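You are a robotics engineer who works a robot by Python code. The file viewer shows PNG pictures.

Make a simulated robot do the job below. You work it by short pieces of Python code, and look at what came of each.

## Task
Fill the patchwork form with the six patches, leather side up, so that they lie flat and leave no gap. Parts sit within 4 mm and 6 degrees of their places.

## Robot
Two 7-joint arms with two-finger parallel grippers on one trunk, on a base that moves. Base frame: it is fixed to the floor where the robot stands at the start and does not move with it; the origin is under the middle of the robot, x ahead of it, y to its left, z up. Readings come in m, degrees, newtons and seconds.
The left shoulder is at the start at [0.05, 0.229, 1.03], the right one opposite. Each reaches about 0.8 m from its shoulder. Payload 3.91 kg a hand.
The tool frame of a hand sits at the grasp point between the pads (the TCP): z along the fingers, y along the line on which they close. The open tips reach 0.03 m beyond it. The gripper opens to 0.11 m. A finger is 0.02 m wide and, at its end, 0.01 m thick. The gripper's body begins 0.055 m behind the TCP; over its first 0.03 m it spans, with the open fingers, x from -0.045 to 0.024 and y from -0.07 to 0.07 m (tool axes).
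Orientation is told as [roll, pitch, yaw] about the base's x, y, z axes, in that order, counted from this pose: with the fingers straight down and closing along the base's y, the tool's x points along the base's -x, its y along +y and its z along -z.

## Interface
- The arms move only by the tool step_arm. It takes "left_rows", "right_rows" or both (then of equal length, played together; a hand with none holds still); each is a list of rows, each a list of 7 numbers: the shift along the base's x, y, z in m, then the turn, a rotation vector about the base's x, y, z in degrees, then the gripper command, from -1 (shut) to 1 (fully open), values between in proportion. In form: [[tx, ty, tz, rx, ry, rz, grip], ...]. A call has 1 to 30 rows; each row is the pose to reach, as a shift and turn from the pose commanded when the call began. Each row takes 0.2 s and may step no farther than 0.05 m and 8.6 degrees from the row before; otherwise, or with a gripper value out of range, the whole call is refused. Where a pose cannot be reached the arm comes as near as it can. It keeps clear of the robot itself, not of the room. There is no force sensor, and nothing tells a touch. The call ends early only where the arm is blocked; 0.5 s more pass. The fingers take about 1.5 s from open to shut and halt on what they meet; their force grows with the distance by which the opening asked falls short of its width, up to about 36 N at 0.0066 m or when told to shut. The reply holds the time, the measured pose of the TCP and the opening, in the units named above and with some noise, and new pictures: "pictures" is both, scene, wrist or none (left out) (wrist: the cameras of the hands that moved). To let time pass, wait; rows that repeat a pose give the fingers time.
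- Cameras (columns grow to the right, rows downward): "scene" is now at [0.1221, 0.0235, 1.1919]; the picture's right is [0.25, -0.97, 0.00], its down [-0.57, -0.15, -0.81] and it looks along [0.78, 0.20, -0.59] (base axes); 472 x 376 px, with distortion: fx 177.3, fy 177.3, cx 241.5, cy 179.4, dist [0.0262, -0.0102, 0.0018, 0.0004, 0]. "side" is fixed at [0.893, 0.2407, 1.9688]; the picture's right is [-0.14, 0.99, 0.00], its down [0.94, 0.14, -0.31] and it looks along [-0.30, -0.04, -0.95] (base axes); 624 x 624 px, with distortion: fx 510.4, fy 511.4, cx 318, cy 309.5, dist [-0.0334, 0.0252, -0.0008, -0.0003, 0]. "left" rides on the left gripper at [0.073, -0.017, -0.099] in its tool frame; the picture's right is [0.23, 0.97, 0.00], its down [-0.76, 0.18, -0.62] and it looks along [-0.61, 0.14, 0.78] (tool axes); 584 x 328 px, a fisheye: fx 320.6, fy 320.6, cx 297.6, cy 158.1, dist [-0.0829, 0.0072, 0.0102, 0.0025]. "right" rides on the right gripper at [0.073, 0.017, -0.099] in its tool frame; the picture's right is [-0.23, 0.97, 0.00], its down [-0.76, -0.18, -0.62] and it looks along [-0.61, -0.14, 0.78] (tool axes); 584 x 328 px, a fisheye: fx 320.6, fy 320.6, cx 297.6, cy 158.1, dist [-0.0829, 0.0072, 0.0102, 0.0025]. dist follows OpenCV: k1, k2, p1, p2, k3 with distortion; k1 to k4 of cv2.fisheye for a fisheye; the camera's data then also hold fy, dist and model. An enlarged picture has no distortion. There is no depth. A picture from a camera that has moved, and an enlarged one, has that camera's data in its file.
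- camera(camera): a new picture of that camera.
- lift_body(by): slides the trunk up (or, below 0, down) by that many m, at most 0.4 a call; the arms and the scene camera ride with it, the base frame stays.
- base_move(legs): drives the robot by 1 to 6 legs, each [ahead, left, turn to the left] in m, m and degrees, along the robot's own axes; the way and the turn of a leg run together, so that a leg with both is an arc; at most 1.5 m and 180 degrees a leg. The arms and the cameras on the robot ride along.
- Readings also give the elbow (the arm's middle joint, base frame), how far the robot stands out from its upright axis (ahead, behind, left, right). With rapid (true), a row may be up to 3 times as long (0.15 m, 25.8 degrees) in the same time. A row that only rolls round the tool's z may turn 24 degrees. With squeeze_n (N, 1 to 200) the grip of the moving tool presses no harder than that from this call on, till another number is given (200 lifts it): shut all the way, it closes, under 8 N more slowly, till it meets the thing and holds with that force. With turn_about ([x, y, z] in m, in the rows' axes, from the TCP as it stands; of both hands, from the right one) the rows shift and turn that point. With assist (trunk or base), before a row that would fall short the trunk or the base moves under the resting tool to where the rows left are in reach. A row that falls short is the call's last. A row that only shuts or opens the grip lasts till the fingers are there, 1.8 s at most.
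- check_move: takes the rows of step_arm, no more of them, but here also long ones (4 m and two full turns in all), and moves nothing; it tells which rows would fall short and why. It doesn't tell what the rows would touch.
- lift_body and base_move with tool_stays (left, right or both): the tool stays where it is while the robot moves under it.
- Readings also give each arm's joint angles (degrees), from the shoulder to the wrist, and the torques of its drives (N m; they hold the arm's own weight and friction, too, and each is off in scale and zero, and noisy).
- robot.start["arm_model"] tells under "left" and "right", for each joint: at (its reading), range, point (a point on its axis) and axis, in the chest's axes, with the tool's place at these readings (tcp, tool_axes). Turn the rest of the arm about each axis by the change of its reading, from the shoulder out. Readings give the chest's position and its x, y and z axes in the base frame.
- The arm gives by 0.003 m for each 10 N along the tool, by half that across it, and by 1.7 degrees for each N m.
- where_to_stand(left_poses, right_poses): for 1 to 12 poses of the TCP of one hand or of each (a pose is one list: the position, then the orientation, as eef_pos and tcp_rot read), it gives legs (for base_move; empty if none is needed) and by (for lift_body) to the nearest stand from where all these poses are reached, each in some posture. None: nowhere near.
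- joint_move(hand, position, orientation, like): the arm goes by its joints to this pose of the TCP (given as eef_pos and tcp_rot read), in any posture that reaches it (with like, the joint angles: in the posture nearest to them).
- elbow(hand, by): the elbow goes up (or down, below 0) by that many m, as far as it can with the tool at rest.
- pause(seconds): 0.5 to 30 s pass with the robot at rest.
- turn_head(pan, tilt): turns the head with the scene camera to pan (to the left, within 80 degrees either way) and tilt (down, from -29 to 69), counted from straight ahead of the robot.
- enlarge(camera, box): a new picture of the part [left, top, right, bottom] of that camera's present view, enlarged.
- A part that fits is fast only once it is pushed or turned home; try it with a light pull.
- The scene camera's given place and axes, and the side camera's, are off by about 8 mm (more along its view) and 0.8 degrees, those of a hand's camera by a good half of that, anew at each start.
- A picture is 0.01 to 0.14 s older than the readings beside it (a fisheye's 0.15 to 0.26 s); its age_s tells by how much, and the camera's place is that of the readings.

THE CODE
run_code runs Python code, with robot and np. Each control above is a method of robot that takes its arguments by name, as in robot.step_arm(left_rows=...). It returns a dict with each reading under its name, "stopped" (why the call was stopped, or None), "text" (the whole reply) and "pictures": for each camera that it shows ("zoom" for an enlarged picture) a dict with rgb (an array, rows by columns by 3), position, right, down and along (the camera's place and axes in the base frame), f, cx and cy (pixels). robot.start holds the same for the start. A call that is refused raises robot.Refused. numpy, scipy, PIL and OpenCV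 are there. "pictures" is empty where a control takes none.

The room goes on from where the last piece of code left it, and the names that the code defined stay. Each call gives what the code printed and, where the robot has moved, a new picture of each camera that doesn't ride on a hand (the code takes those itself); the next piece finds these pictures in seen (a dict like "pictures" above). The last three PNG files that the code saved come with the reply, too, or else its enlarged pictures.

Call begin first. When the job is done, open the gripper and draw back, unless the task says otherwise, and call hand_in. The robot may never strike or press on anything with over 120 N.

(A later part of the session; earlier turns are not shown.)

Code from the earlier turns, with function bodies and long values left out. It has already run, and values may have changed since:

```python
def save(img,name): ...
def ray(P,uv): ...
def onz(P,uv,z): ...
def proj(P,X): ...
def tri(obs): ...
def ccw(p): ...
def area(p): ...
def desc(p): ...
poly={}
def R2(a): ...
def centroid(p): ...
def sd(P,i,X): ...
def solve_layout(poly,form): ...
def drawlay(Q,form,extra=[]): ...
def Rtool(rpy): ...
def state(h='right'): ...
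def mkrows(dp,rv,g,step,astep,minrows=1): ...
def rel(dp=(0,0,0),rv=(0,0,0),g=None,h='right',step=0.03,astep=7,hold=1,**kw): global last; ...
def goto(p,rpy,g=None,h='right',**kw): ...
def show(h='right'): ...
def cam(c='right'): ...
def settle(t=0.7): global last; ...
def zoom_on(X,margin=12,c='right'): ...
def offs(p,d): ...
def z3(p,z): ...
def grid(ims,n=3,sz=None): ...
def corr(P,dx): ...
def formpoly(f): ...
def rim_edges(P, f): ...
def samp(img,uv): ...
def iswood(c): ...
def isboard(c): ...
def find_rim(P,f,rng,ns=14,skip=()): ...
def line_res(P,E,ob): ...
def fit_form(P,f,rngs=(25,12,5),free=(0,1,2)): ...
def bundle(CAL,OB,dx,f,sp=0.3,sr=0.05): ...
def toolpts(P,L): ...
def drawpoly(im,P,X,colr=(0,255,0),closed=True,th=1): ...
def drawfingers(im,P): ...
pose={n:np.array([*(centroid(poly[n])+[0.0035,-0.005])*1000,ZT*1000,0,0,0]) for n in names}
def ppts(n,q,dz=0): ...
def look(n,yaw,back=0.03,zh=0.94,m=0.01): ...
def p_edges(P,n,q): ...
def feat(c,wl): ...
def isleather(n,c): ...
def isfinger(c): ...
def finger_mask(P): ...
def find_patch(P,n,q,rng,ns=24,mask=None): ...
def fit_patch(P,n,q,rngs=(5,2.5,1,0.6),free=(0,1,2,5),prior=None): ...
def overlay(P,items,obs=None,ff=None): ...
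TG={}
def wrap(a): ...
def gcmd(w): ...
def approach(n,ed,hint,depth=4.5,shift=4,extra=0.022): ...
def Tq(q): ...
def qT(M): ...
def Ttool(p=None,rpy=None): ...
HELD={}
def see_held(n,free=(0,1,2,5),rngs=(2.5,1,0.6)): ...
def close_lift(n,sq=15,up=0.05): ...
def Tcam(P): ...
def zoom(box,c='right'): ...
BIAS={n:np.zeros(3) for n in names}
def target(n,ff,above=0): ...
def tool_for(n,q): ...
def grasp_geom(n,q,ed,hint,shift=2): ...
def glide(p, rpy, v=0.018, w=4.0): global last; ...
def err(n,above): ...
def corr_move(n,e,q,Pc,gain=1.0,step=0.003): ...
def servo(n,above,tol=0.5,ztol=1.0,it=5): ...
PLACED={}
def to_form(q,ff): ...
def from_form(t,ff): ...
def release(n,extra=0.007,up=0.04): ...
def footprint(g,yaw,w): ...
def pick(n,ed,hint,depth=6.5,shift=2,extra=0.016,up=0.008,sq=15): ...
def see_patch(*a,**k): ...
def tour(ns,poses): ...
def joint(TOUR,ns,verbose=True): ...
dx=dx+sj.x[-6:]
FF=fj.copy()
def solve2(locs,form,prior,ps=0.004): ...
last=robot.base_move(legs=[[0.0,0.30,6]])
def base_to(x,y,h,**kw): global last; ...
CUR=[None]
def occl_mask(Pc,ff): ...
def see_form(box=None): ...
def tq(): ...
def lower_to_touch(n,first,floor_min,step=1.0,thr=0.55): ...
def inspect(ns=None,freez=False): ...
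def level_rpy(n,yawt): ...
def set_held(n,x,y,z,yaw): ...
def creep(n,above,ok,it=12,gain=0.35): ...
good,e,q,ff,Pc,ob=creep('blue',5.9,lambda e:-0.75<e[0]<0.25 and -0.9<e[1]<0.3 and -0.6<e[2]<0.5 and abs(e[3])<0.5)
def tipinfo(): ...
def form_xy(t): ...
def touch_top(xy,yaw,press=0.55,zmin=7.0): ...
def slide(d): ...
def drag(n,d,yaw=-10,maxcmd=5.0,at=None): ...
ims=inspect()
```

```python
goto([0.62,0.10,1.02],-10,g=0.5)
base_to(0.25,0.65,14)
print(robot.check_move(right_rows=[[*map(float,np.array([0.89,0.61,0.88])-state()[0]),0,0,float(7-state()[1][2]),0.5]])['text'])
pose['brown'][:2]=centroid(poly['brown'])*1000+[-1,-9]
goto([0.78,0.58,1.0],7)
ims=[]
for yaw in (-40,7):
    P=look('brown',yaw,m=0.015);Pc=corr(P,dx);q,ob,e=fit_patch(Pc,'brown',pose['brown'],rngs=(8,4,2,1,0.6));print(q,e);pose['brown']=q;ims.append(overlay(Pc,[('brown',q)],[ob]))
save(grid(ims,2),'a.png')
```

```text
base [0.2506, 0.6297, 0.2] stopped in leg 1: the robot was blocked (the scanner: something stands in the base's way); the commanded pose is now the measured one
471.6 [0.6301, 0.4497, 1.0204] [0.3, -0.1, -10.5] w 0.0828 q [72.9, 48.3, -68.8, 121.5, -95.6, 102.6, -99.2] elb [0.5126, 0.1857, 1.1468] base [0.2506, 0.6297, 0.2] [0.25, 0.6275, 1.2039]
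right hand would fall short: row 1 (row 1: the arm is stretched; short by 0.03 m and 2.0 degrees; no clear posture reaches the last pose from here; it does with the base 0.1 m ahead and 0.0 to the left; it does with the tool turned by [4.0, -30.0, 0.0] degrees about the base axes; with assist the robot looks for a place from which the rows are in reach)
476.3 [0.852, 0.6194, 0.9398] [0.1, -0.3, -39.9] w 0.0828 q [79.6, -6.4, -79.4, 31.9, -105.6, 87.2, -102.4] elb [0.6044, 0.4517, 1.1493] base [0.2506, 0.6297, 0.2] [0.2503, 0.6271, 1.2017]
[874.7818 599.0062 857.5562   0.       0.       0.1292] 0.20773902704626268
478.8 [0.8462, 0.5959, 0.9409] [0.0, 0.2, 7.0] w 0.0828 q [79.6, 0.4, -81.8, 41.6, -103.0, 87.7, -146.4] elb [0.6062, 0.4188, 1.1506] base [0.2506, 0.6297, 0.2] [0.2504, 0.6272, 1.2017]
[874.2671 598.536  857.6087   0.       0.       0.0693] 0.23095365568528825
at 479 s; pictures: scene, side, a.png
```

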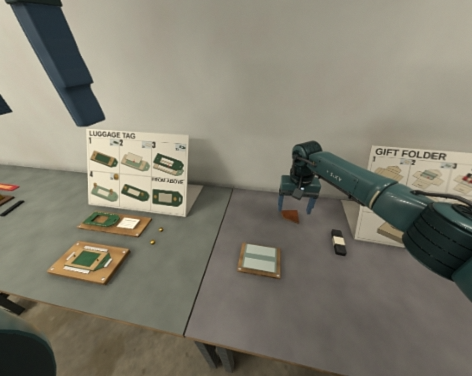

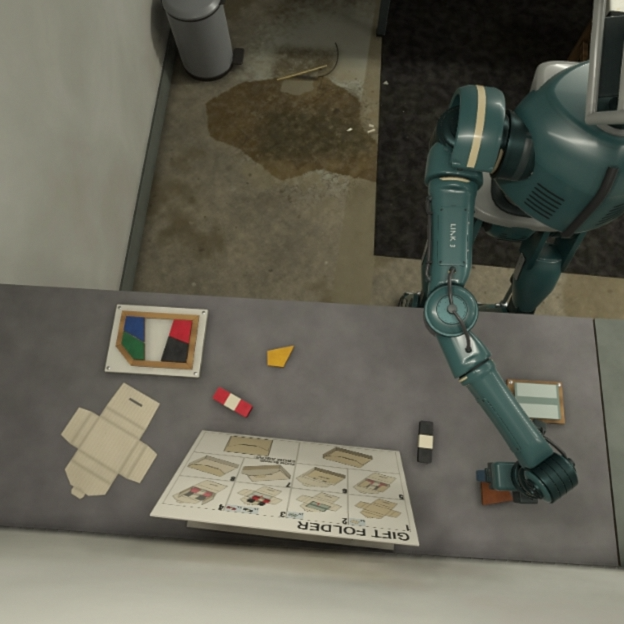

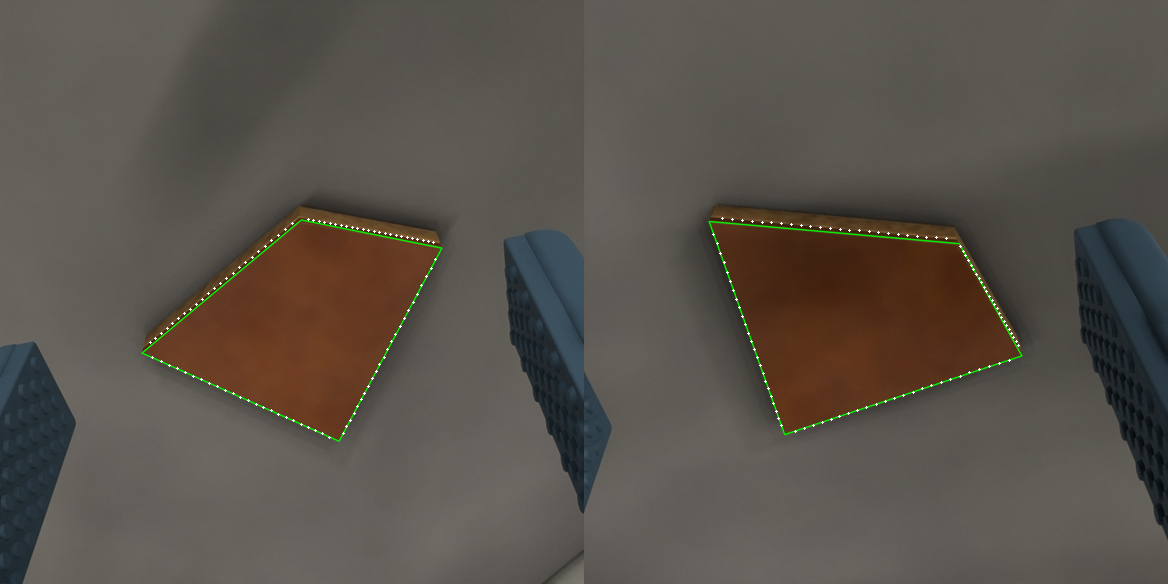

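```python
goto([0.72,0.50,1.0],7)
last=robot.base_move(legs=[[-0.012,-0.035,0],[0,0,22]]);print(last['robot x, y, heading'],last['stopped']);settle();show()
g,yaw,w=grasp_geom('brown',pose['brown'],3,7,3);print(g,yaw,w)
print(robot.check_move(right_rows=[[*map(float,np.array([*g,0.88])-state()[0]),0,0,float(yaw-state()[1][2]),0.5]])['text'])
```

```text
[0.2417, 0.5916, 22.0] None
483.6 [0.7169, 0.6483, 1.0011] [-0.1, 0.1, 29.2] w 0.0828 q [78.6, 33.8, -77.0, 99.1, -98.4, 98.0, -123.4] elb [0.6757, 0.355, 1.1513] base [0.2417, 0.5916, 22.0] [0.2383, 0.5927, 1.2016]
[0.8882 0.6057] 6.770631491707832 0.06301696490373739
every row is in reach
at 484 s; pictures: scene, side
```

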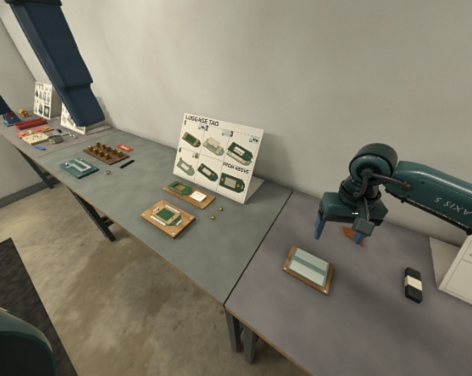

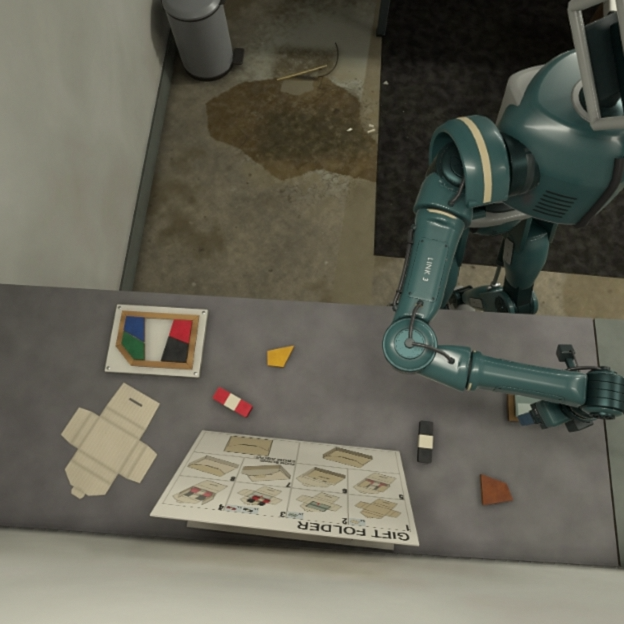

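```python
pose['brown'][:3]=[874.5,598.7,857.4]
goto([0.86,0.60,0.96],7)
ims=pick('brown',3,7,depth=4.4,shift=3)
save(grid(ims,3),'a.png')
```

```text
grasp [0.8884 0.6059] 6.770631491707832 0.06301696490373739
   brown [875.95 598.98 858.27   0.     0.     0.06] [24 24 24 24] 0.17 tip-top 10.63
489.4 [0.8883, 0.6037, 0.8855] [0.1, -0.1, 6.8] w 0.0791 q [72.8, 24.6, -79.3, 50.0, -104.2, 82.4, -139.7] elb [0.6719, 0.3991, 1.119] base [0.2417, 0.5916, 22.0] [0.2383, 0.5927, 1.2016]
   brown [874.9  599.93 859.23   0.     0.    -0.11] [24 24 24 24] 0.15 tip-top -3.15
left to go [0.2758 1.4498] -0.03531510367993729
   brown [874.1  600.22 857.93   0.     0.    -0.01] [24 24 24 24] 0.15 tip-top -3.12
   brown [875.78 599.34 857.91   0.     0.    -0.06] [24 24 24 24] 0.14 tip-top -5.64
495.1 [0.8886, 0.6069, 0.8824] [0.1, -0.1, 6.8] w 0.0623 q [72.7, 24.2, -79.4, 49.3, -104.2, 82.1, -139.9] elb [0.6696, 0.4016, 1.1182] base [0.2417, 0.5916, 22.0] [0.2383, 0.5927, 1.2016]
   brown [875.76 599.04 857.89   0.     0.    -0.21] [24 21 24 13] 0.35 tip-top -5.62
   in hand [14.7885 -5.6156 24.3118] yaw -6.870026854966625 w 0.0623
496.4 [0.8861, 0.6064, 0.8913] [0.1, -0.1, 6.8] w 0.0623 q [73.4, 24.9, -79.3, 50.8, -104.0, 83.1, -139.2] elb [0.6702, 0.4019, 1.1227] base [0.2417, 0.5916, 22.0] [0.2383, 0.5927, 1.2016]
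   brown [872.6  598.98 866.73   0.01   0.13  -0.02] [24 21 24 13] 0.36 tip-top -5.46
   in hand [14.7841 -5.7023 24.5017] yaw -6.723829689580555 w 0.0623
   with tilt [872.6332 598.8115 866.4966   0.9101  -0.5162   0.5027]
at 496 s; pictures: scene, side, a.png
```

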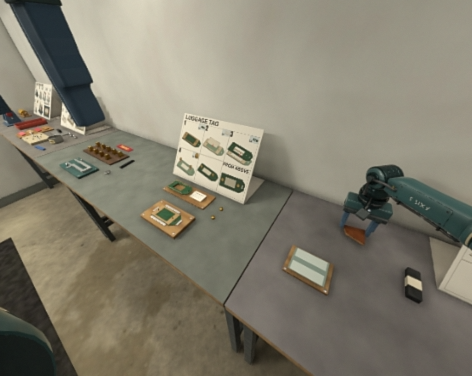

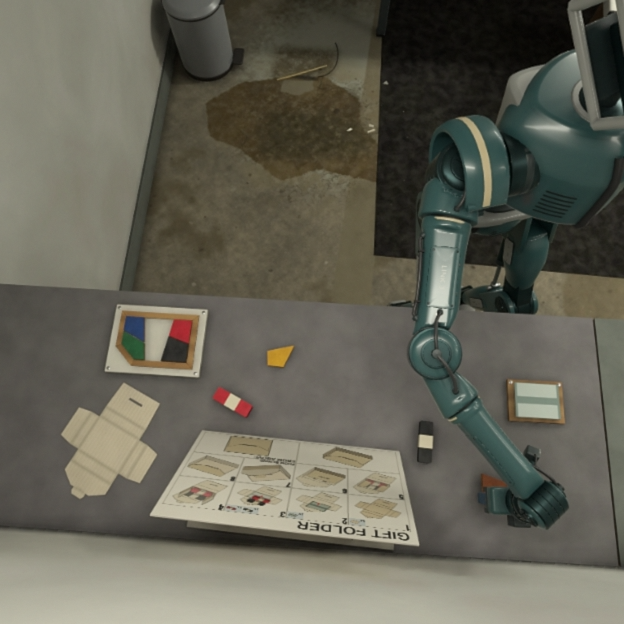

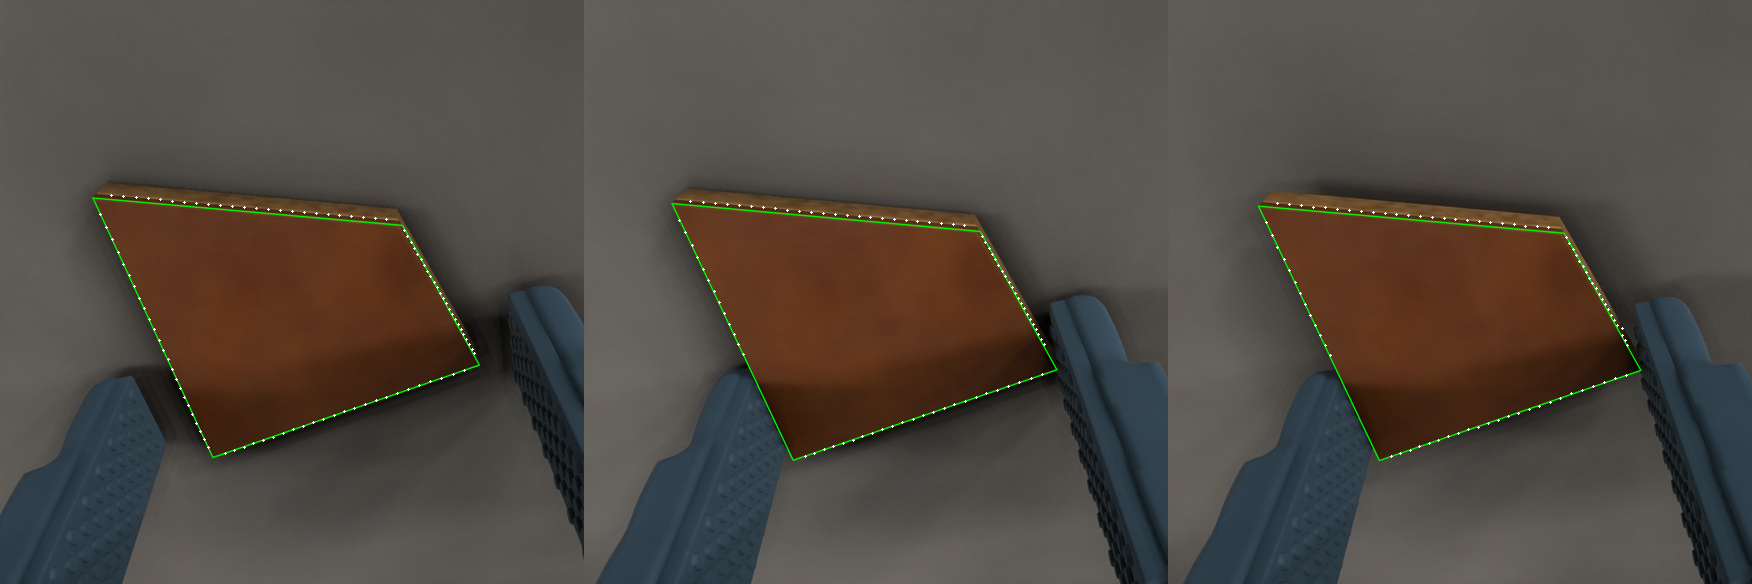

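```python
CUR[0]='brown'
glide([0.81,0.57,0.905],0)
glide([0.76,0.55,0.919],-20)
glide([0.69,0.50,0.919],-40)
glide([0.68,0.28,0.919],-90);settle();show()
glide([0.68,0.26,0.905],-110)
last=robot.base_move(legs=[[0,0,-22]],tool_stays='right');print(last['robot x, y, heading'],last['stopped']);settle();show()
base_to(0.232,0.20,0,tool_stays='right')
q,Pc,im0=see_held('brown')
BIAS['brown']=np.array([1.2,0.1,0])
p,rpy=tool_for('brown',target('brown',FF,22));print(p,rpy)
yb=rpy[2] if rpy[2]<0 else rpy[2]-360
glide([0.68,0.24,0.905],-150);glide([0.67,0.22,0.918],yb);settle();show()
q,Pc,im1=see_held('brown')
save(grid([im0,im1],2),'a.png')
```

```text
507.2 [0.68, 0.2807, 0.9187] [-0.2, 0.1, -89.9] w 0.0623 q [52.7, 99.8, -75.7, 119.3, -95.9, 67.4, -46.6] elb [0.4658, 0.1044, 1.2253] base [0.2417, 0.5916, 22.0] [0.2383, 0.5927, 1.2016]
[0.2422, 0.593, -0.3] None
513.5 [0.6794, 0.2597, 0.9047] [0.0, 0.0, -110.4] w 0.0623 q [62.5, 63.3, -74.3, 101.3, -103.6, 83.4, -32.6] elb [0.4295, 0.0945, 1.1333] base [0.2422, 0.593, -0.3] [0.2383, 0.5927, 1.2011]
base [0.2289, 0.2035, 0.4] None
522.4 [0.68, 0.2688, 0.9042] [0.0, 0.1, -109.8] w 0.0623 q [68.1, 2.2, -80.7, 76.7, -113.2, 92.6, 2.5] elb [0.5743, -0.0147, 1.0866] base [0.2289, 0.2036, 0.4] [0.2322, 0.2063, 1.1995]
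   brown [ 679.8   283.92  879.59    0.34   -0.13 -116.67] [24 21 24 13] 0.37 tip-top -5.56
   in hand [14.8198 -5.791  24.4544] yaw -6.834545546626487 w 0.0623
[ 0.6259 -0.1692  0.9155] [ -0.0336  -0.3038 176.0126]
529.7 [0.6705, 0.2216, 0.917] [0.2, 0.1, 176.2] w 0.0623 q [61.3, 9.3, -70.9, 87.9, -119.5, 101.5, 75.2] elb [0.5561, -0.0518, 1.0556] base [0.2289, 0.2036, 0.4] [0.2322, 0.2063, 1.1996]
   brown [686.77 225.33 893.9   -0.26  -0.39 169.68] [24 19 24 13] 0.47 tip-top -6.12
   in hand [15.1099 -5.2925 23.8745] yaw -6.30500153042442 w 0.0623
at 530 s; pictures: scene, side, a.png
```

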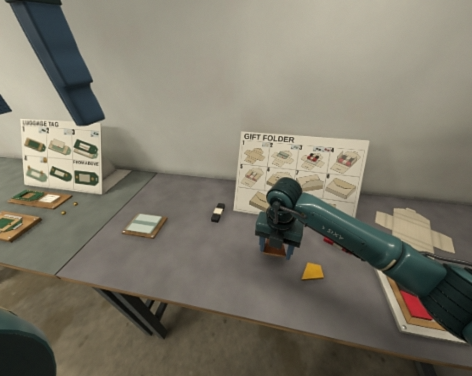

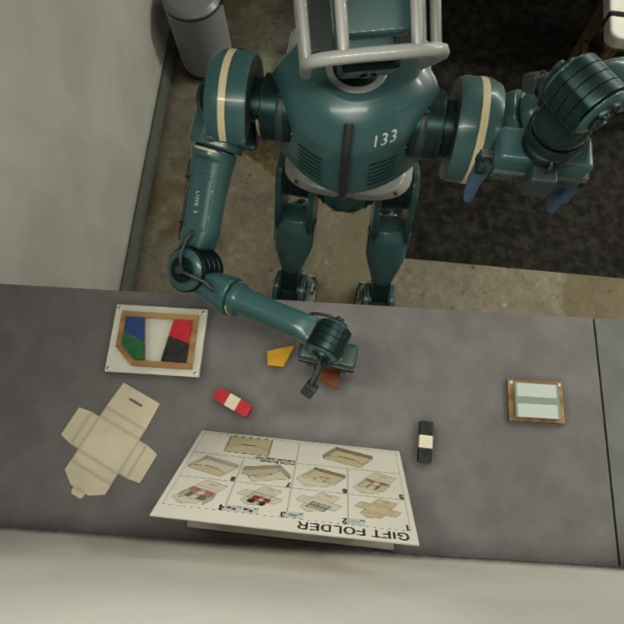

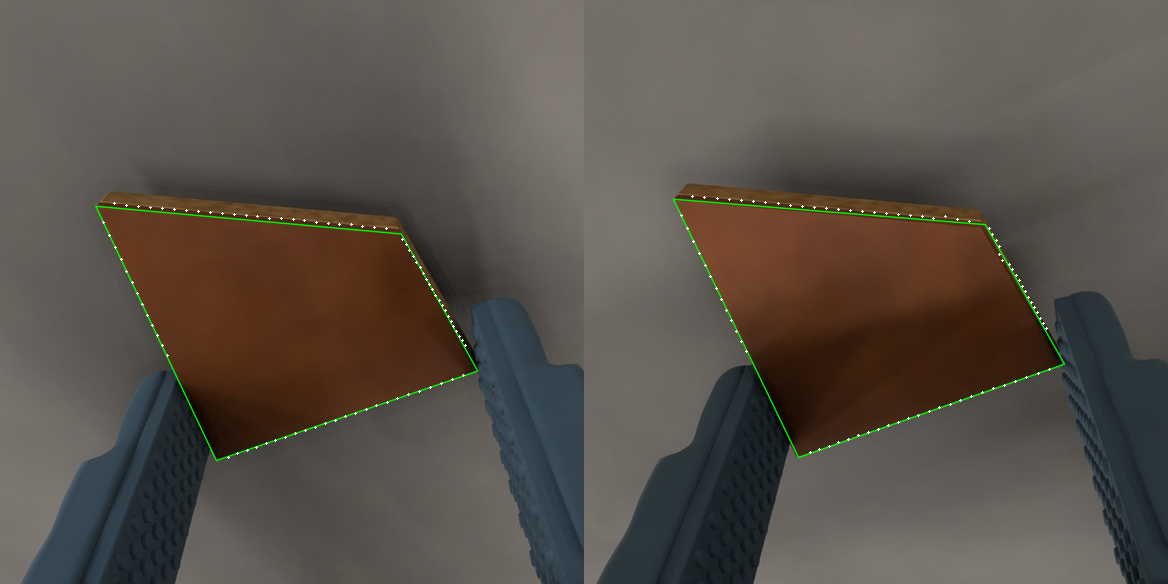

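```python
set_held('brown',14.8,-5.72,24.45,-6.8)
p,rpy=tool_for('brown',target('brown',FF,22))
glide([0.635,0.0,0.918],yb);glide([p[0],p[1],0.918],yb);settle();show()
H=HELD['brown'].copy();q,Pc2,im1=see_held('brown');HELD['brown']=H
e,q,ff,Pc,ob=servo('brown',12,tol=0.6,it=3)
H=HELD['brown'].copy();q,Pc2,im1=see_held('brown');HELD['brown']=H
save(grid([im1,overlay(Pc,[('brown',target('brown',ff))]+[(n,from_form(PLACED[n],ff)) for n in PLACED],[ob],ff)],2),'a.png')
```

```text
538.1 [0.6243, -0.1689, 0.9182] [0.1, 0.2, 176.1] w 0.0623 q [50.1, 75.4, -61.7, 110.5, -102.8, 83.4, 37.9] elb [0.3656, -0.3166, 1.148] base [0.2289, 0.2036, 0.4] [0.2322, 0.2063, 1.1999]
   brown [ 639.95 -164.8   893.     -0.11   -0.19  169.34] [24 20 24 13] 0.16 tip-top -4.98
   in hand [14.4027 -5.9481 25.0389] yaw -6.6255718613506644 w 0.0623
   form [610.8108 -92.9818   4.681  864.634 ] [ 0  8  0  0  0 16 22 23  2 24] 0.15
   err [  1.73   0.42 -11.79  -0.12] bottom over floor 23.8 tilt [-0.11 -0.11] tq [7.4, 4.8, 5.0, 0.0] w 0.0623
   form [609.5542 -93.4801   4.8064 862.9858] [ 0  8  0  0  0 21 24 22 12 24] 0.15
   err [-1.17  1.3   0.35 -0.14] bottom over floor 11.7 tilt [-0.14 -0.19] tq [7.43, 5.66, 5.0, 0.1] w 0.0623
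   form [609.0534 -92.6659   4.7837 864.8507] [ 0  8  0  0  0 20 23 22 12 24] 0.15
   err [-0.9   0.06  0.25 -0.13] bottom over floor 11.8 tilt [-0.09 -0.04] tq [7.28, 5.09, 5.02, 0.13] w 0.0623
   form [609.8478 -90.9051   4.7562 865.2768] [ 0  8  0  0  0 17 23 22  2 24] 0.17
   err [ 0.7   0.02 -0.62  0.37] bottom over floor 12.6 tilt [-0.01 -0.19] tq [7.26, 5.22, 5.01, 0.17] w 0.0623
   brown [ 640.   -162.24  882.26   -0.11   -0.09  169.19] [24 21 24 13] 0.34 tip-top -4.8
   in hand [14.2843 -5.9824 25.2508] yaw -6.364532142719099 w 0.0623
at 542 s; pictures: scene, side, a.png
```

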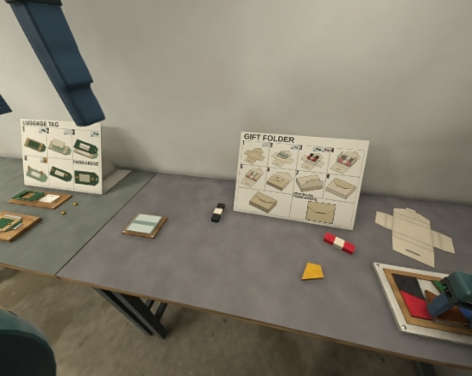

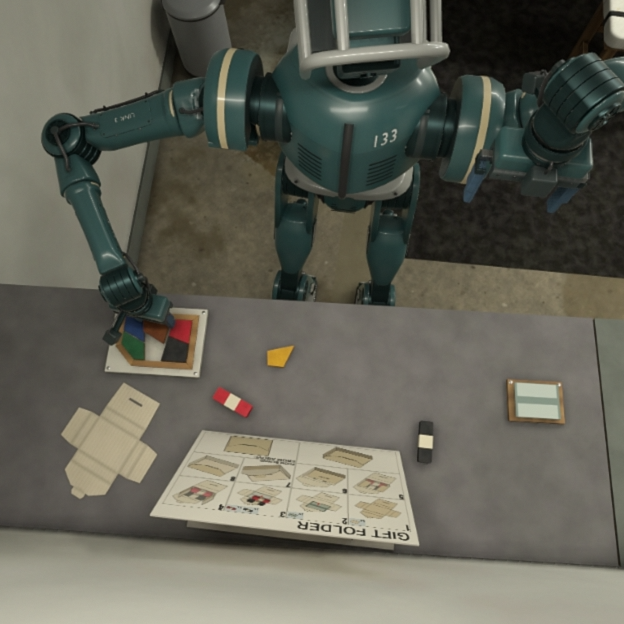

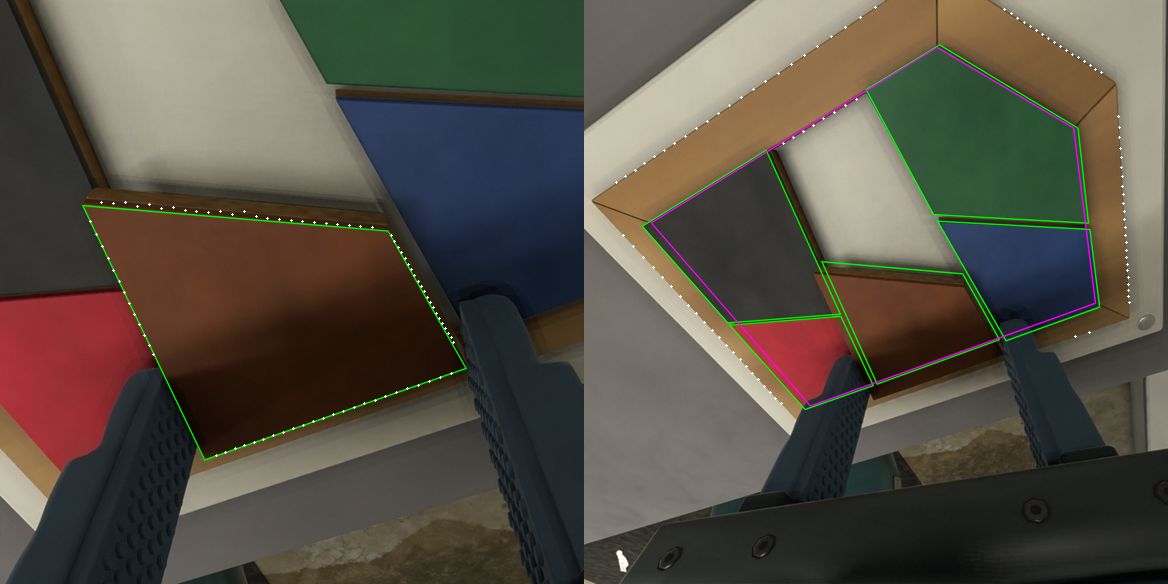

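```python
set_held('brown',14.55,-5.85,24.8,-6.65)
good,e,q,ff,Pc,ob=creep('brown',11,lambda e:abs(e[0])<0.8 and abs(e[1])<0.6 and abs(e[2])<1.2 and abs(e[3])<0.5,gain=0.5)
if good:
    rel([0,0,(e[2]-4.0)/1000],step=0.001);settle()
    good,e,q,ff,Pc,ob=creep('brown',6.6,lambda e:-0.9<e[0]<0.5 and abs(e[1])<0.6 and -0.7<e[2]<0.45 and abs(e[3])<0.5)
print(good)
H=HELD['brown'].copy();q,Pc2,im1=see_held('brown');HELD['brown']=H
save(grid([Pc2['rgb'],overlay(Pc,[('brown',target('brown',ff))],[ob],ff)],2),'a.png')
```

```text
form [609.8302 -90.9008   4.7643 865.3084] [ 0  8  0  0  0 17 23 22  2 24] 0.18
   err [ 0.93 -0.12 -1.24  0.23] bottom over floor 12.2 tilt [-0.01 -0.19] tq [7.26, 5.22, 5.01, 0.17] w 0.0623
   form [609.2767 -91.9573   4.7787 865.0356] [ 0  8  0  0  0 18 23 22  2 24] 0.12
   err [ 0.87 -0.31 -0.28  0.21] bottom over floor 11.3 tilt [-0.12 -0.06] tq [7.29, 5.24, 4.95, 0.19] w 0.0623
   form [609.6988 -92.6192   4.745  865.2652] [ 0  8  0  0  0 19 23 22  7 24] 0.15
   err [-0.05 -0.64 -0.24 -0.29] bottom over floor 11.2 tilt [-0.02 -0.12] tq [7.31, 5.32, 5.0, 0.22] w 0.0623
   form [609.6944 -91.6614   4.8034 863.8885] [ 0  8  0  0  0 19 23 22  4 24] 0.16
   err [-0.28  0.37 -1.17 -0.28] bottom over floor 12.2 tilt [-0.01 -0.17] tq [7.28, 5.28, 5.0, 0.19] w 0.0623
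   form [609.1088 -91.6225   4.7671 865.1179] [ 0  8  0  0  0 20 23 22 12 24] 0.19
   err [-0.05 -0.32  0.23 -0.26] bottom over floor 6.4 tilt [-0.03 -0.13] tq [7.48, 5.3, 4.97, 0.14] w 0.0623
True
   brown [ 640.21 -162.77  876.16   -0.11   -0.19  169.66] [24 21 24 13] 0.17 tip-top -4.74
   in hand [14.237  -5.9767 25.2935] yaw -6.3812862824765375 w 0.0623
at 548 s; pictures: scene, side, a.png
```

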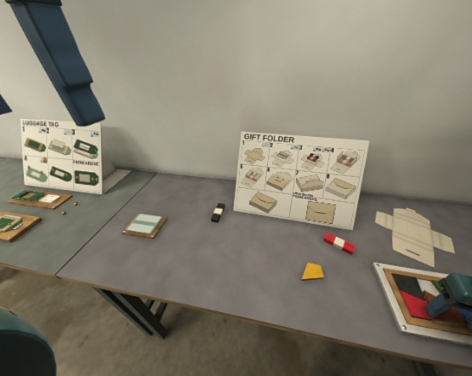

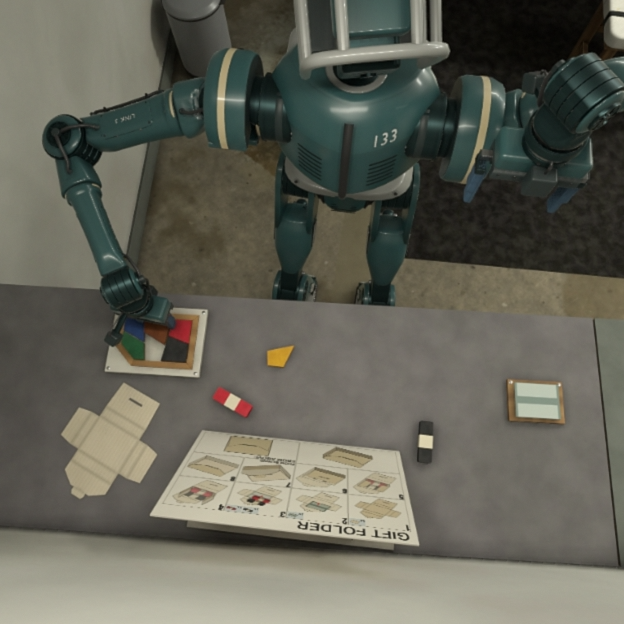

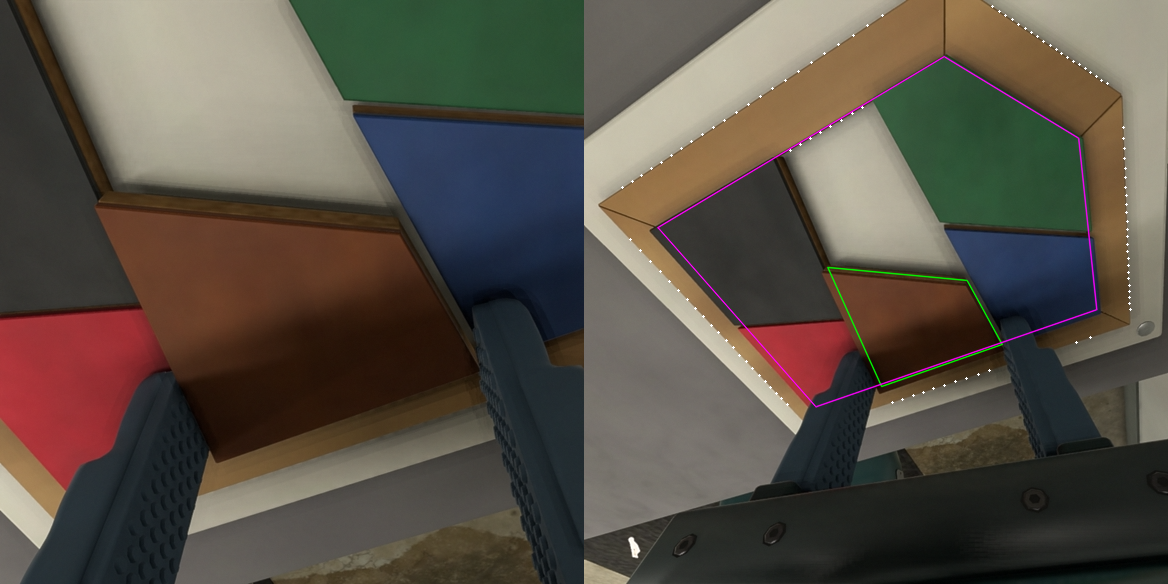

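```python
release('brown',extra=0.006);CUR[0]=None
goto([0.68,-0.165,0.945],-184,g=1);settle()
ims=inspect(['brown'])
goto([0.66,-0.13,0.945],-100,g=1);settle()
ims+=inspect(['brown'])
save(grid(ims,2),'a.png')
```

```text
550.1 [0.6265, -0.1672, 0.9011] [0.1, 0.1, 175.6] w 0.0681 q [48.5, 74.2, -62.5, 109.1, -104.4, 81.4, 38.2] elb [0.371, -0.3163, 1.1418] base [0.2289, 0.2036, 0.4] [0.2322, 0.2063, 1.1999]
   form [608.9259 -91.5696   4.7498 865.3216] [ 0  8  0  0  0 24 24 15 22 10] 0.19
   brown [ 640.48 -162.86  870.48    0.      0.    168.29] [24 24 24 24] 0.35 tip-top 46.27
brown off its place [ 1.44  0.41 -0.83] free fit: dz -0.6 tilt [-0.3  0.8]
   form [608.9909 -92.7745   4.8445 863.672 ] [ 0  7  0  0  0 19 14 20 24 24] 0.19
   brown [ 641.   -164.21  868.83    0.      0.    168.38] [24 24 24 24] 1.0 tip-top 42.83
brown off its place [ 1.77  0.19 -0.84] free fit: dz 3.2 tilt [ 0.5 -1.9]
at 558 s; pictures: scene, side, a.png
```

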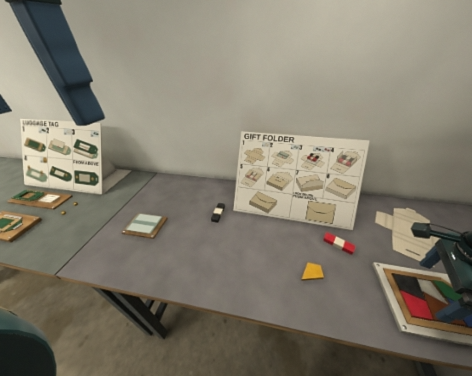

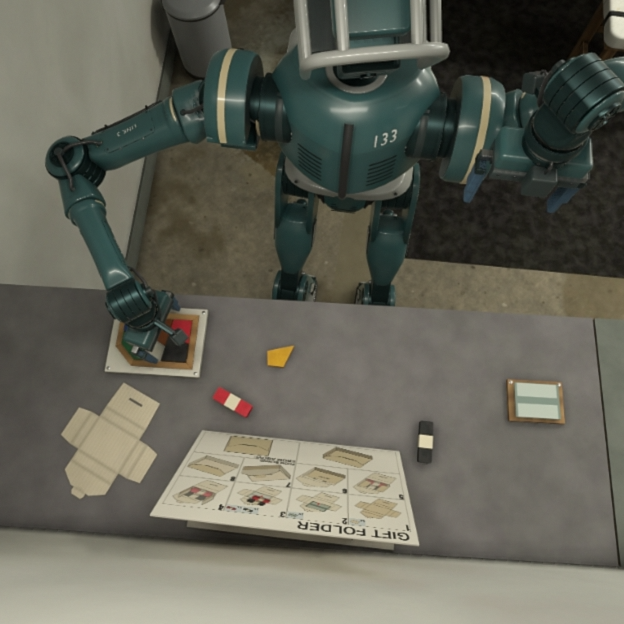

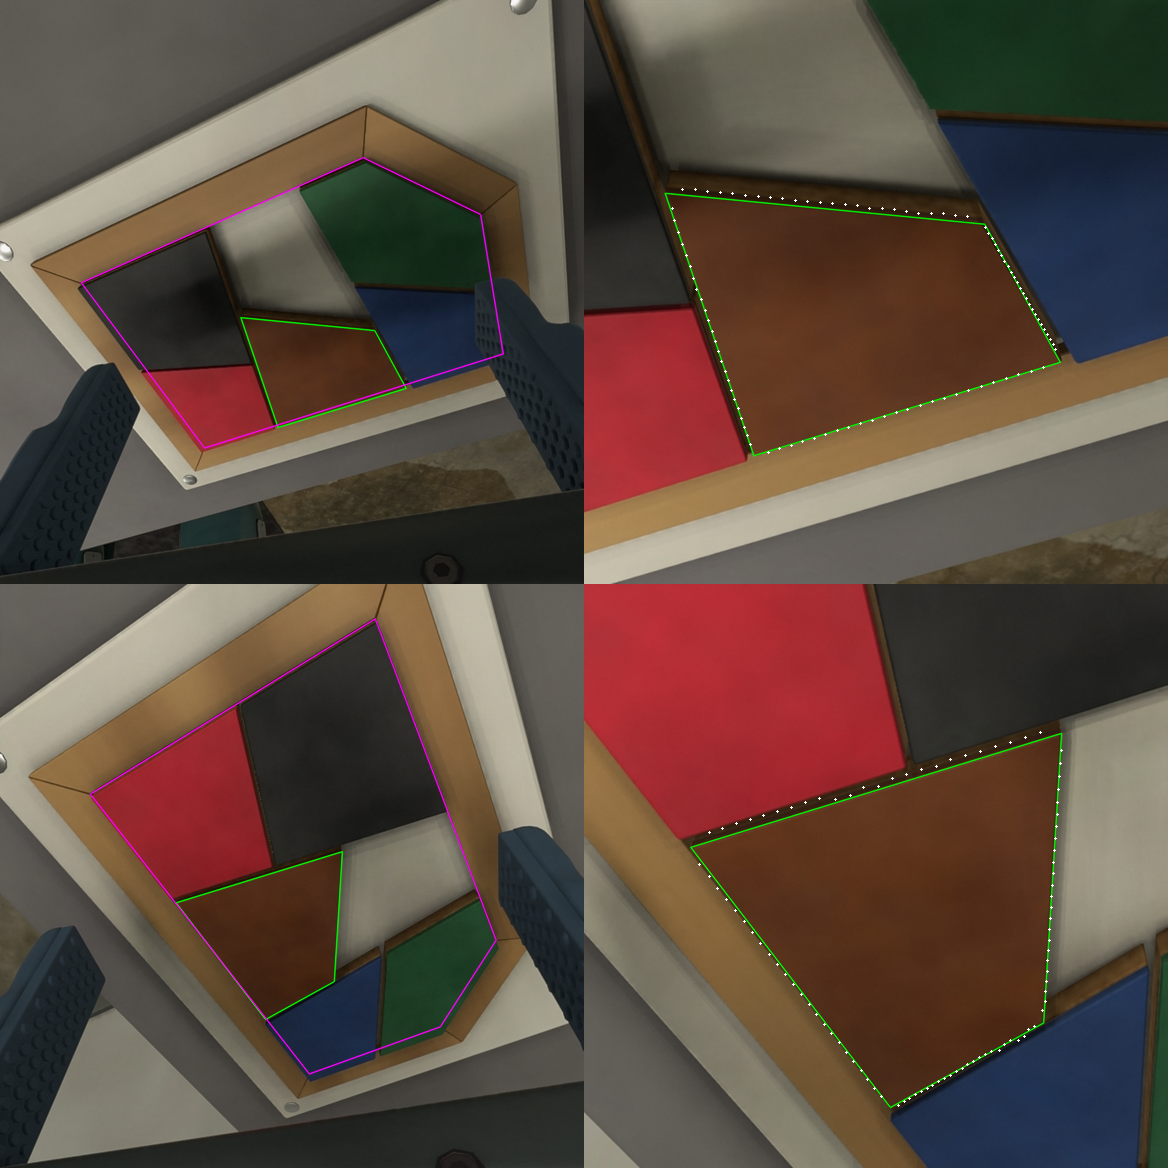

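```python
PLACED['brown']=TG['brown']+[1.5,0.3,-0.8]
goto([0.65,-0.165,0.94],-184,g=-1)
drag('brown',[-2.6,0],yaw=-184,maxcmd=5.2)
goto([0.68,-0.165,0.945],-184,g=1);settle(1.2)
ims=inspect()
goto([0.64,-0.165,0.95],-10,g=1);settle()
A1={n:PLACED[n].copy() for n in PLACED}
ims2=inspect()
for n in PLACED:
    d=PLACED[n]-A1[n];d[2]=wrap(d[2]);PLACED[n]=A1[n]+d/2;d=PLACED[n]-TG[n];d[2]=wrap(d[2]);print(n,np.round(d,2))
save(grid([ims[0],ims2[0]],2),'a.png')
```

```text
form [609.4294 -92.7308   4.8006 864.3086] [ 0  8  0  0  0 24 24 24 11 24] 0.16
   tip in form [ 27.94 -74.08  12.84] tq [8.03, 5.38, 5.01, 0.18]
   form [608.8128 -93.1763   4.7852 863.2009] [ 0  8  0  0  0 24 24 24 11 24] 0.1
   tip in form [ 25.3  -72.95   9.66] tq [7.76, 4.81, 5.06, 0.16]
   drop 0.01
   form [609.3906 -91.9353   4.8392 865.8274] [ 0  8  0  0  0 24 24 24 11 24] 0.21
   tip in form [ 24.34 -73.38   8.84] tq [7.46, 4.88, 4.77, 0.13]
   drop 0.36
   form [609.656  -92.8147   4.8176 864.9481] [ 0  8  0  0  0 24 24 24 11 24] 0.17
   tip in form [ 24.45 -73.95   8.87] tq [6.9, 5.21, 4.35, -0.19]
   drop 0.98
   form [610.2555 -92.8677   4.7821 865.0469] [ 0  8  0  0  0 24 24 24 12 24] 0.08
   tip in form [ 22.35 -73.93   8.98] tq [6.11, 5.2, 3.77, 0.17]
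   form [609.4403 -92.7924   4.8858 864.5445] [ 0  8  0  0  0 24 24 24 12 24] 0.17
   tip in form [ 21.29 -73.79   8.89] tq [6.08, 5.07, 3.74, 0.08]
   moved [-3.1575  0.1514] commanded 4.1
   form [608.2537 -92.2349   4.8167 865.0268] [ 0  7  0  0  0 24 24 15 22 11] 0.18
   red [ 635.15 -111.2   870.19    0.      0.     50.81] [24 24 24 24] 0.48 tip-top 47.82
red off its place [0.76 0.88 0.1 ] free fit: dz -2.0 tilt [0.2 1. ]
   black [ 683.5  -113.95  870.19    0.      0.     59.57] [24 24 24 23] 0.47 tip-top 47.82
black off its place [-0.12  0.59 -0.17] free fit: dz 0.2 tilt [-0.8  0.3]
   green [ 687.39 -208.96  870.19    0.      0.      8.17] [24 24 24 19 18] 0.45 tip-top 47.82
green off its place [ 0.13 -0.34  0.2 ] free fit: dz -0.5 tilt [-1.4 -0.6]
   blue [ 642.68 -215.99  870.19    0.      0.   -120.73] [ 0 19 24 16] 0.21 tip-top 47.82
blue off its place [-0.39 -0.26  0.23] free fit: dz 2.7 tilt [ 1.3 -2.1]
   brown [ 637.91 -164.32  870.19    0.      0.    168.79] [24 24 24 24] 0.28 tip-top 47.82
brown off its place [-0.6  -0.25 -0.4 ] free fit: dz -0.6 tilt [-0.2  0.9]
   form [609.6539 -93.3948   4.8357 864.7421] [ 0  8  0  0  0 24 18 18 24 18] 0.07
   red [ 636.79 -112.35  869.9     0.      0.     50.67] [24 24 24 24] 0.63 tip-top 50.34
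red off its place [ 0.98  0.86 -0.06] free fit: dz -0.6 tilt [-0.7  0.1]
   black [ 685.54 -114.98  869.9     0.      0.     59.46] [ 1 24 23 14] 0.2 tip-top 50.34
black off its place [ 0.52  0.64 -0.29] free fit: dz -0.1 tilt [ 0.1 -0.4]
   green [ 688.92 -210.14  869.9     0.      0.      7.84] [24 24 24 24 24] 0.29 tip-top 50.34
green off its place [ 0.21 -0.39 -0.16] free fit: dz 0.3 tilt [ 1.2 -1.3]
   blue [ 644.17 -217.31  869.9     0.      0.   -120.57] [24 24 24 24] 0.33 tip-top 50.34
blue off its place [-0.36 -0.44  0.37] free fit: dz -1.0 tilt [-1.3 -0.4]
   brown [ 638.78 -165.94  869.9     0.      0.    170.09] [24 24 24 19] 1.47 tip-top 50.34
brown off its place [-1.19 -0.68  0.88] free fit: dz 3.5 tilt [ 0.2 -0.3]
red [0.87 0.87 0.02]
black [ 0.2   0.61 -0.23]
green [ 0.17 -0.36  0.02]
blue [-0.38 -0.35  0.3 ]
brown [-0.9  -0.46  0.24]
at 587 s; pictures: scene, side, a.png
```

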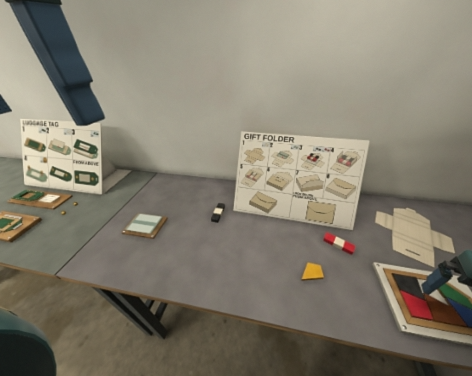

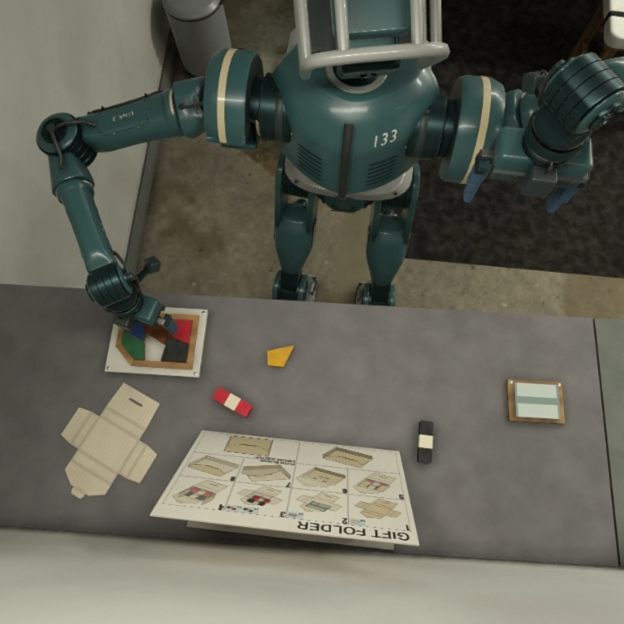

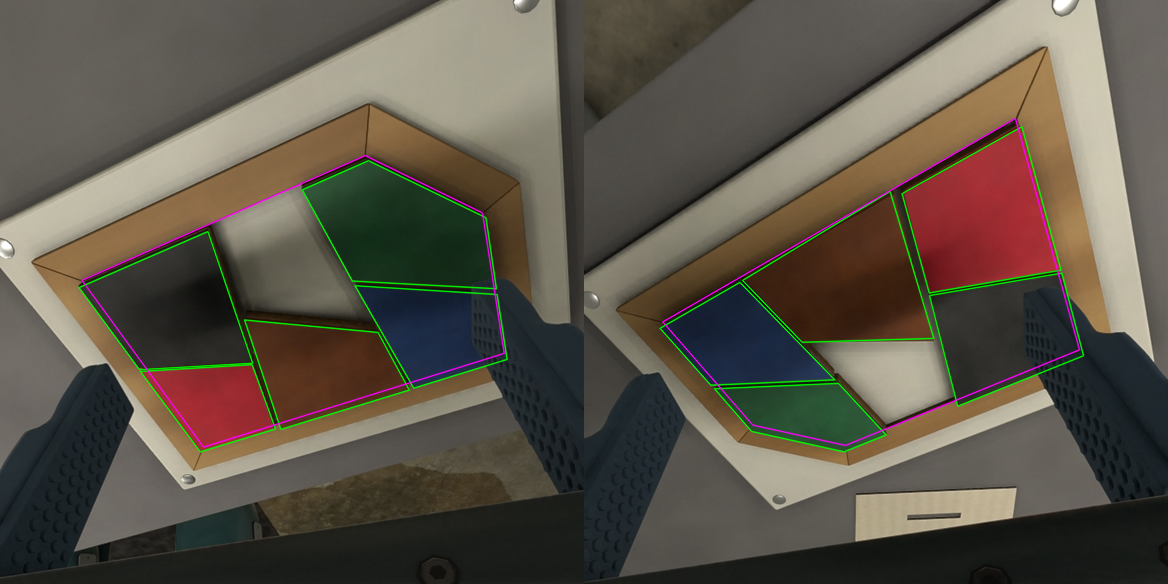

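```python
PLACED['brown']=TG['brown']+[-0.65,-0.3,-0.2]
goto([0.65,0.0,0.98],-130,g=0.3)
goto([0.66,0.08,0.97],-250)
pose['yellow']=np.array([661,111.5,857,0,0,0.1])
P=look('yellow',-250,back=0.02);q,ob,e=fit_patch(corr(P,dx),'yellow',pose['yellow']);print(q,e);pose['yellow']=q
ims=pick('yellow',2,-250,depth=4.3,shift=3)
save(grid(ims,3),'a.png')
```

```text
596.7 [0.6692, 0.0927, 0.9423] [-0.2, 0.2, 109.9] w 0.0716 q [64.8, 32.7, -71.3, 103.8, -109.8, 98.9, 136.6] elb [0.5326, -0.1754, 1.0926] base [0.2289, 0.2036, 0.4] [0.2322, 0.2059, 1.2019]
[660.6719 113.023  857.5454   0.       0.       0.2135] 0.2983435332151272
grasp [0.6637 0.1165] -249.95801933683057 0.04373921224369284
   yellow [660.66 113.22 856.58   0.     0.     0.32] [24 24 24 23] 0.41 tip-top 9.88
600.9 [0.6639, 0.1159, 0.8823] [-0.2, -0.3, 110.1] w 0.0595 q [59.8, 28.9, -75.4, 99.6, -115.9, 93.0, 137.1] elb [0.528, -0.1549, 1.0631] base [0.2289, 0.2036, 0.4] [0.2322, 0.2059, 1.2019]
   yellow [660.36 113.87 858.14   0.     0.     0.14] [24 24 24 22] 0.55 tip-top -4.24
left to go [-0.3396  0.6544] -359.9701960033863
603.8 [0.6643, 0.1159, 0.8823] [0.3, -0.2, 110.4] w 0.0422 q [60.0, 28.7, -75.4, 99.1, -115.5, 93.3, 136.4] elb [0.5301, -0.1524, 1.0655] base [0.2289, 0.2036, 0.4] [0.2322, 0.2059, 1.2019]
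   yellow [660.2  107.65 865.95  -0.27   0.43   0.46] [16 21  0 21] 0.3 tip-top -12.26
   in hand [ 6.3321  6.4627 17.7372] yaw -109.92961923064534 w 0.0422
605.2 [0.6632, 0.116, 0.8904] [0.3, -0.2, 110.4] w 0.0422 q [60.5, 28.7, -75.0, 100.0, -114.9, 94.2, 137.0] elb [0.5311, -0.1523, 1.0692] base [0.2289, 0.2036, 0.4] [0.2322, 0.2059, 1.2019]
   yellow [659.57 113.17 864.22  -0.36   0.43   0.7 ] [15 21  4 24] 0.29 tip-top -4.64
   in hand [ 1.3593  3.7671 25.3753] yaw -109.75405812204735 w 0.0422
   with tilt [659.5308 113.1052 864.3896  -0.4994   1.0252   0.9637]
at 605 s; pictures: scene, side, a.png
```

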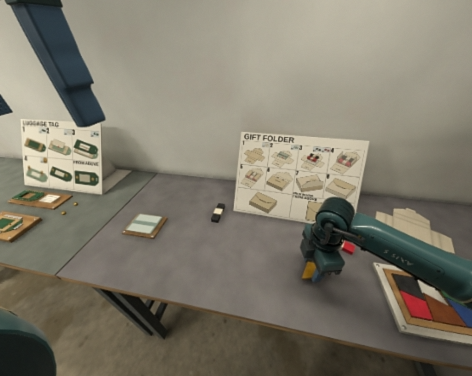

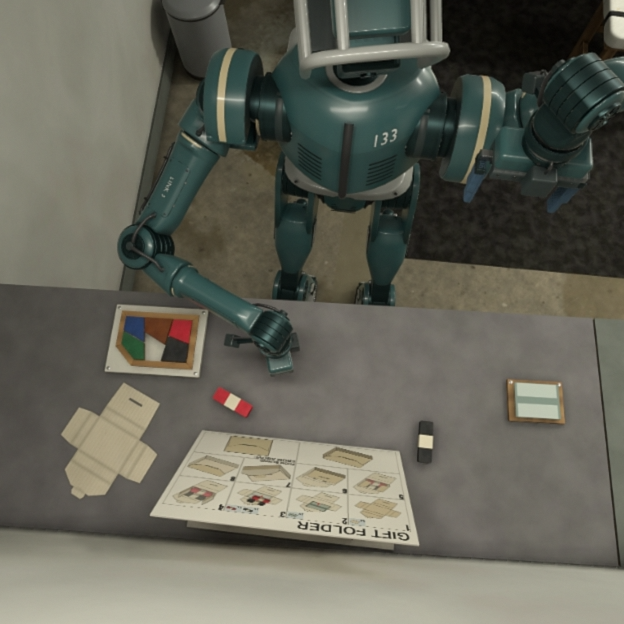

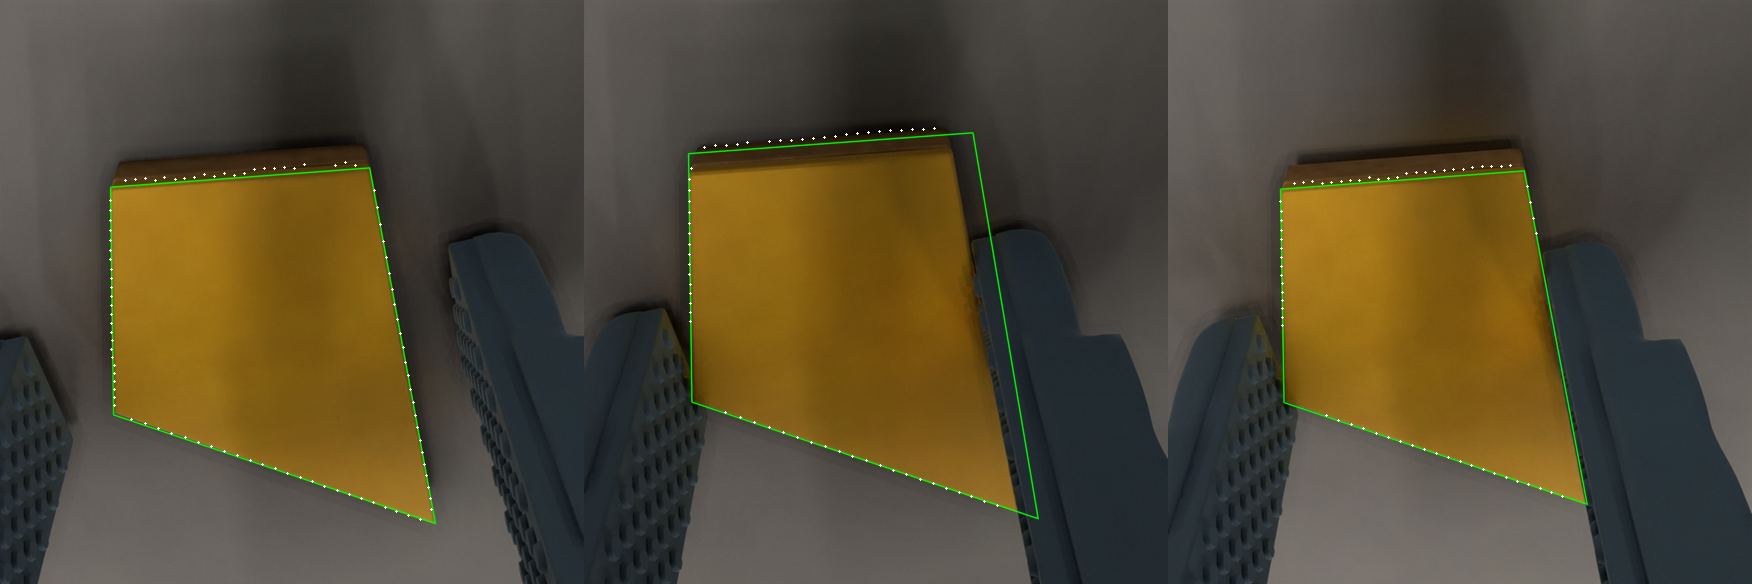

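```python
CUR[0]='yellow';BIAS['yellow']=np.array([-0.75,0.1,0])
p,rpy=tool_for('yellow',target('yellow',FF,22));print(p,rpy)
glide([0.66,0.10,0.905],-240);glide([0.66,0.08,0.918],rpy[2]);settle()
q,Pc2,im0=see_held('yellow',rngs=(1,0.6))
glide([p[0],p[1],0.918],rpy[2]);settle();show()
q,Pc2,im1=see_held('yellow',rngs=(1,0.6))
e,q,ff,Pc,ob=servo('yellow',12,tol=0.6,it=2)
H=HELD['yellow'].copy();q,Pc2,im2=see_held('yellow',rngs=(1,0.6));HELD['yellow']=H
save(grid([im0,im1,im2,overlay(Pc,[('yellow',target('yellow',ff))]+[(n,from_form(PLACED[n],ff)) for n in PLACED],[ob],ff)],2),'a.png')
```

```text
[ 0.6848 -0.1618  0.9164] [  -0.2723   -0.2345 -166.0125]
   yellow [660.21  75.79 891.22  -0.03  -0.56  84.29] [16 21  4 24] 0.37 tip-top -3.62
   in hand [ 0.9048  3.4207 26.3809] yaw -110.01637056553602 w 0.0422
619.2 [0.685, -0.1589, 0.9173] [0.3, -0.1, -166.1] w 0.0422 q [66.5, 65.9, -76.7, 97.3, -100.7, 83.3, 17.6] elb [0.4203, -0.2975, 1.148] base [0.2289, 0.2036, 0.4] [0.2322, 0.2059, 1.2015]
   yellow [ 686.18 -163.55  892.89   -0.55   -0.24   83.89] [15 21  4 24] 0.14 tip-top -4.07
   in hand [ 1.0589  3.5027 25.9419] yaw -109.98490387441473 w 0.0422
   form [608.5147 -92.2096   4.8701 865.2381] [ 0  1  0  0  0 24 24 21 10 24] 0.27
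   err [ -0.23  -0.74 -10.49   0.4 ] bottom over floor 22.5 tilt [-0.55 -0.24] tq [9.3, 3.03, 5.2, -0.21] w 0.0422
   form [608.7285 -92.4491   4.8856 864.7226] [ 0  7  0  0  0 24 24 22 11 24] 0.27
   err [ 0.89 -0.29 -0.37 -0.06] bottom over floor 12.4 tilt [-0.53 -0.27] tq [9.36, 2.76, 5.21, -0.2] w 0.0422
   form [608.6632 -92.5084   4.861  864.6964] [ 0  1  0  0  0 24 24 22 10 24] 0.27
   err [ 0.29  0.1  -0.19 -0.08] bottom over floor 12.2 tilt [-0.52 -0.27] tq [9.2, 3.3, 5.18, -0.25] w 0.0422
   yellow [ 685.42 -164.58  881.53   -0.63   -0.31   84.28] [14 21  4 24] 0.3 tip-top -3.55
   in hand [ 0.7337  3.2917 26.4619] yaw -110.07136728293767 w 0.0422
at 623 s; pictures: scene, side, a.png
```

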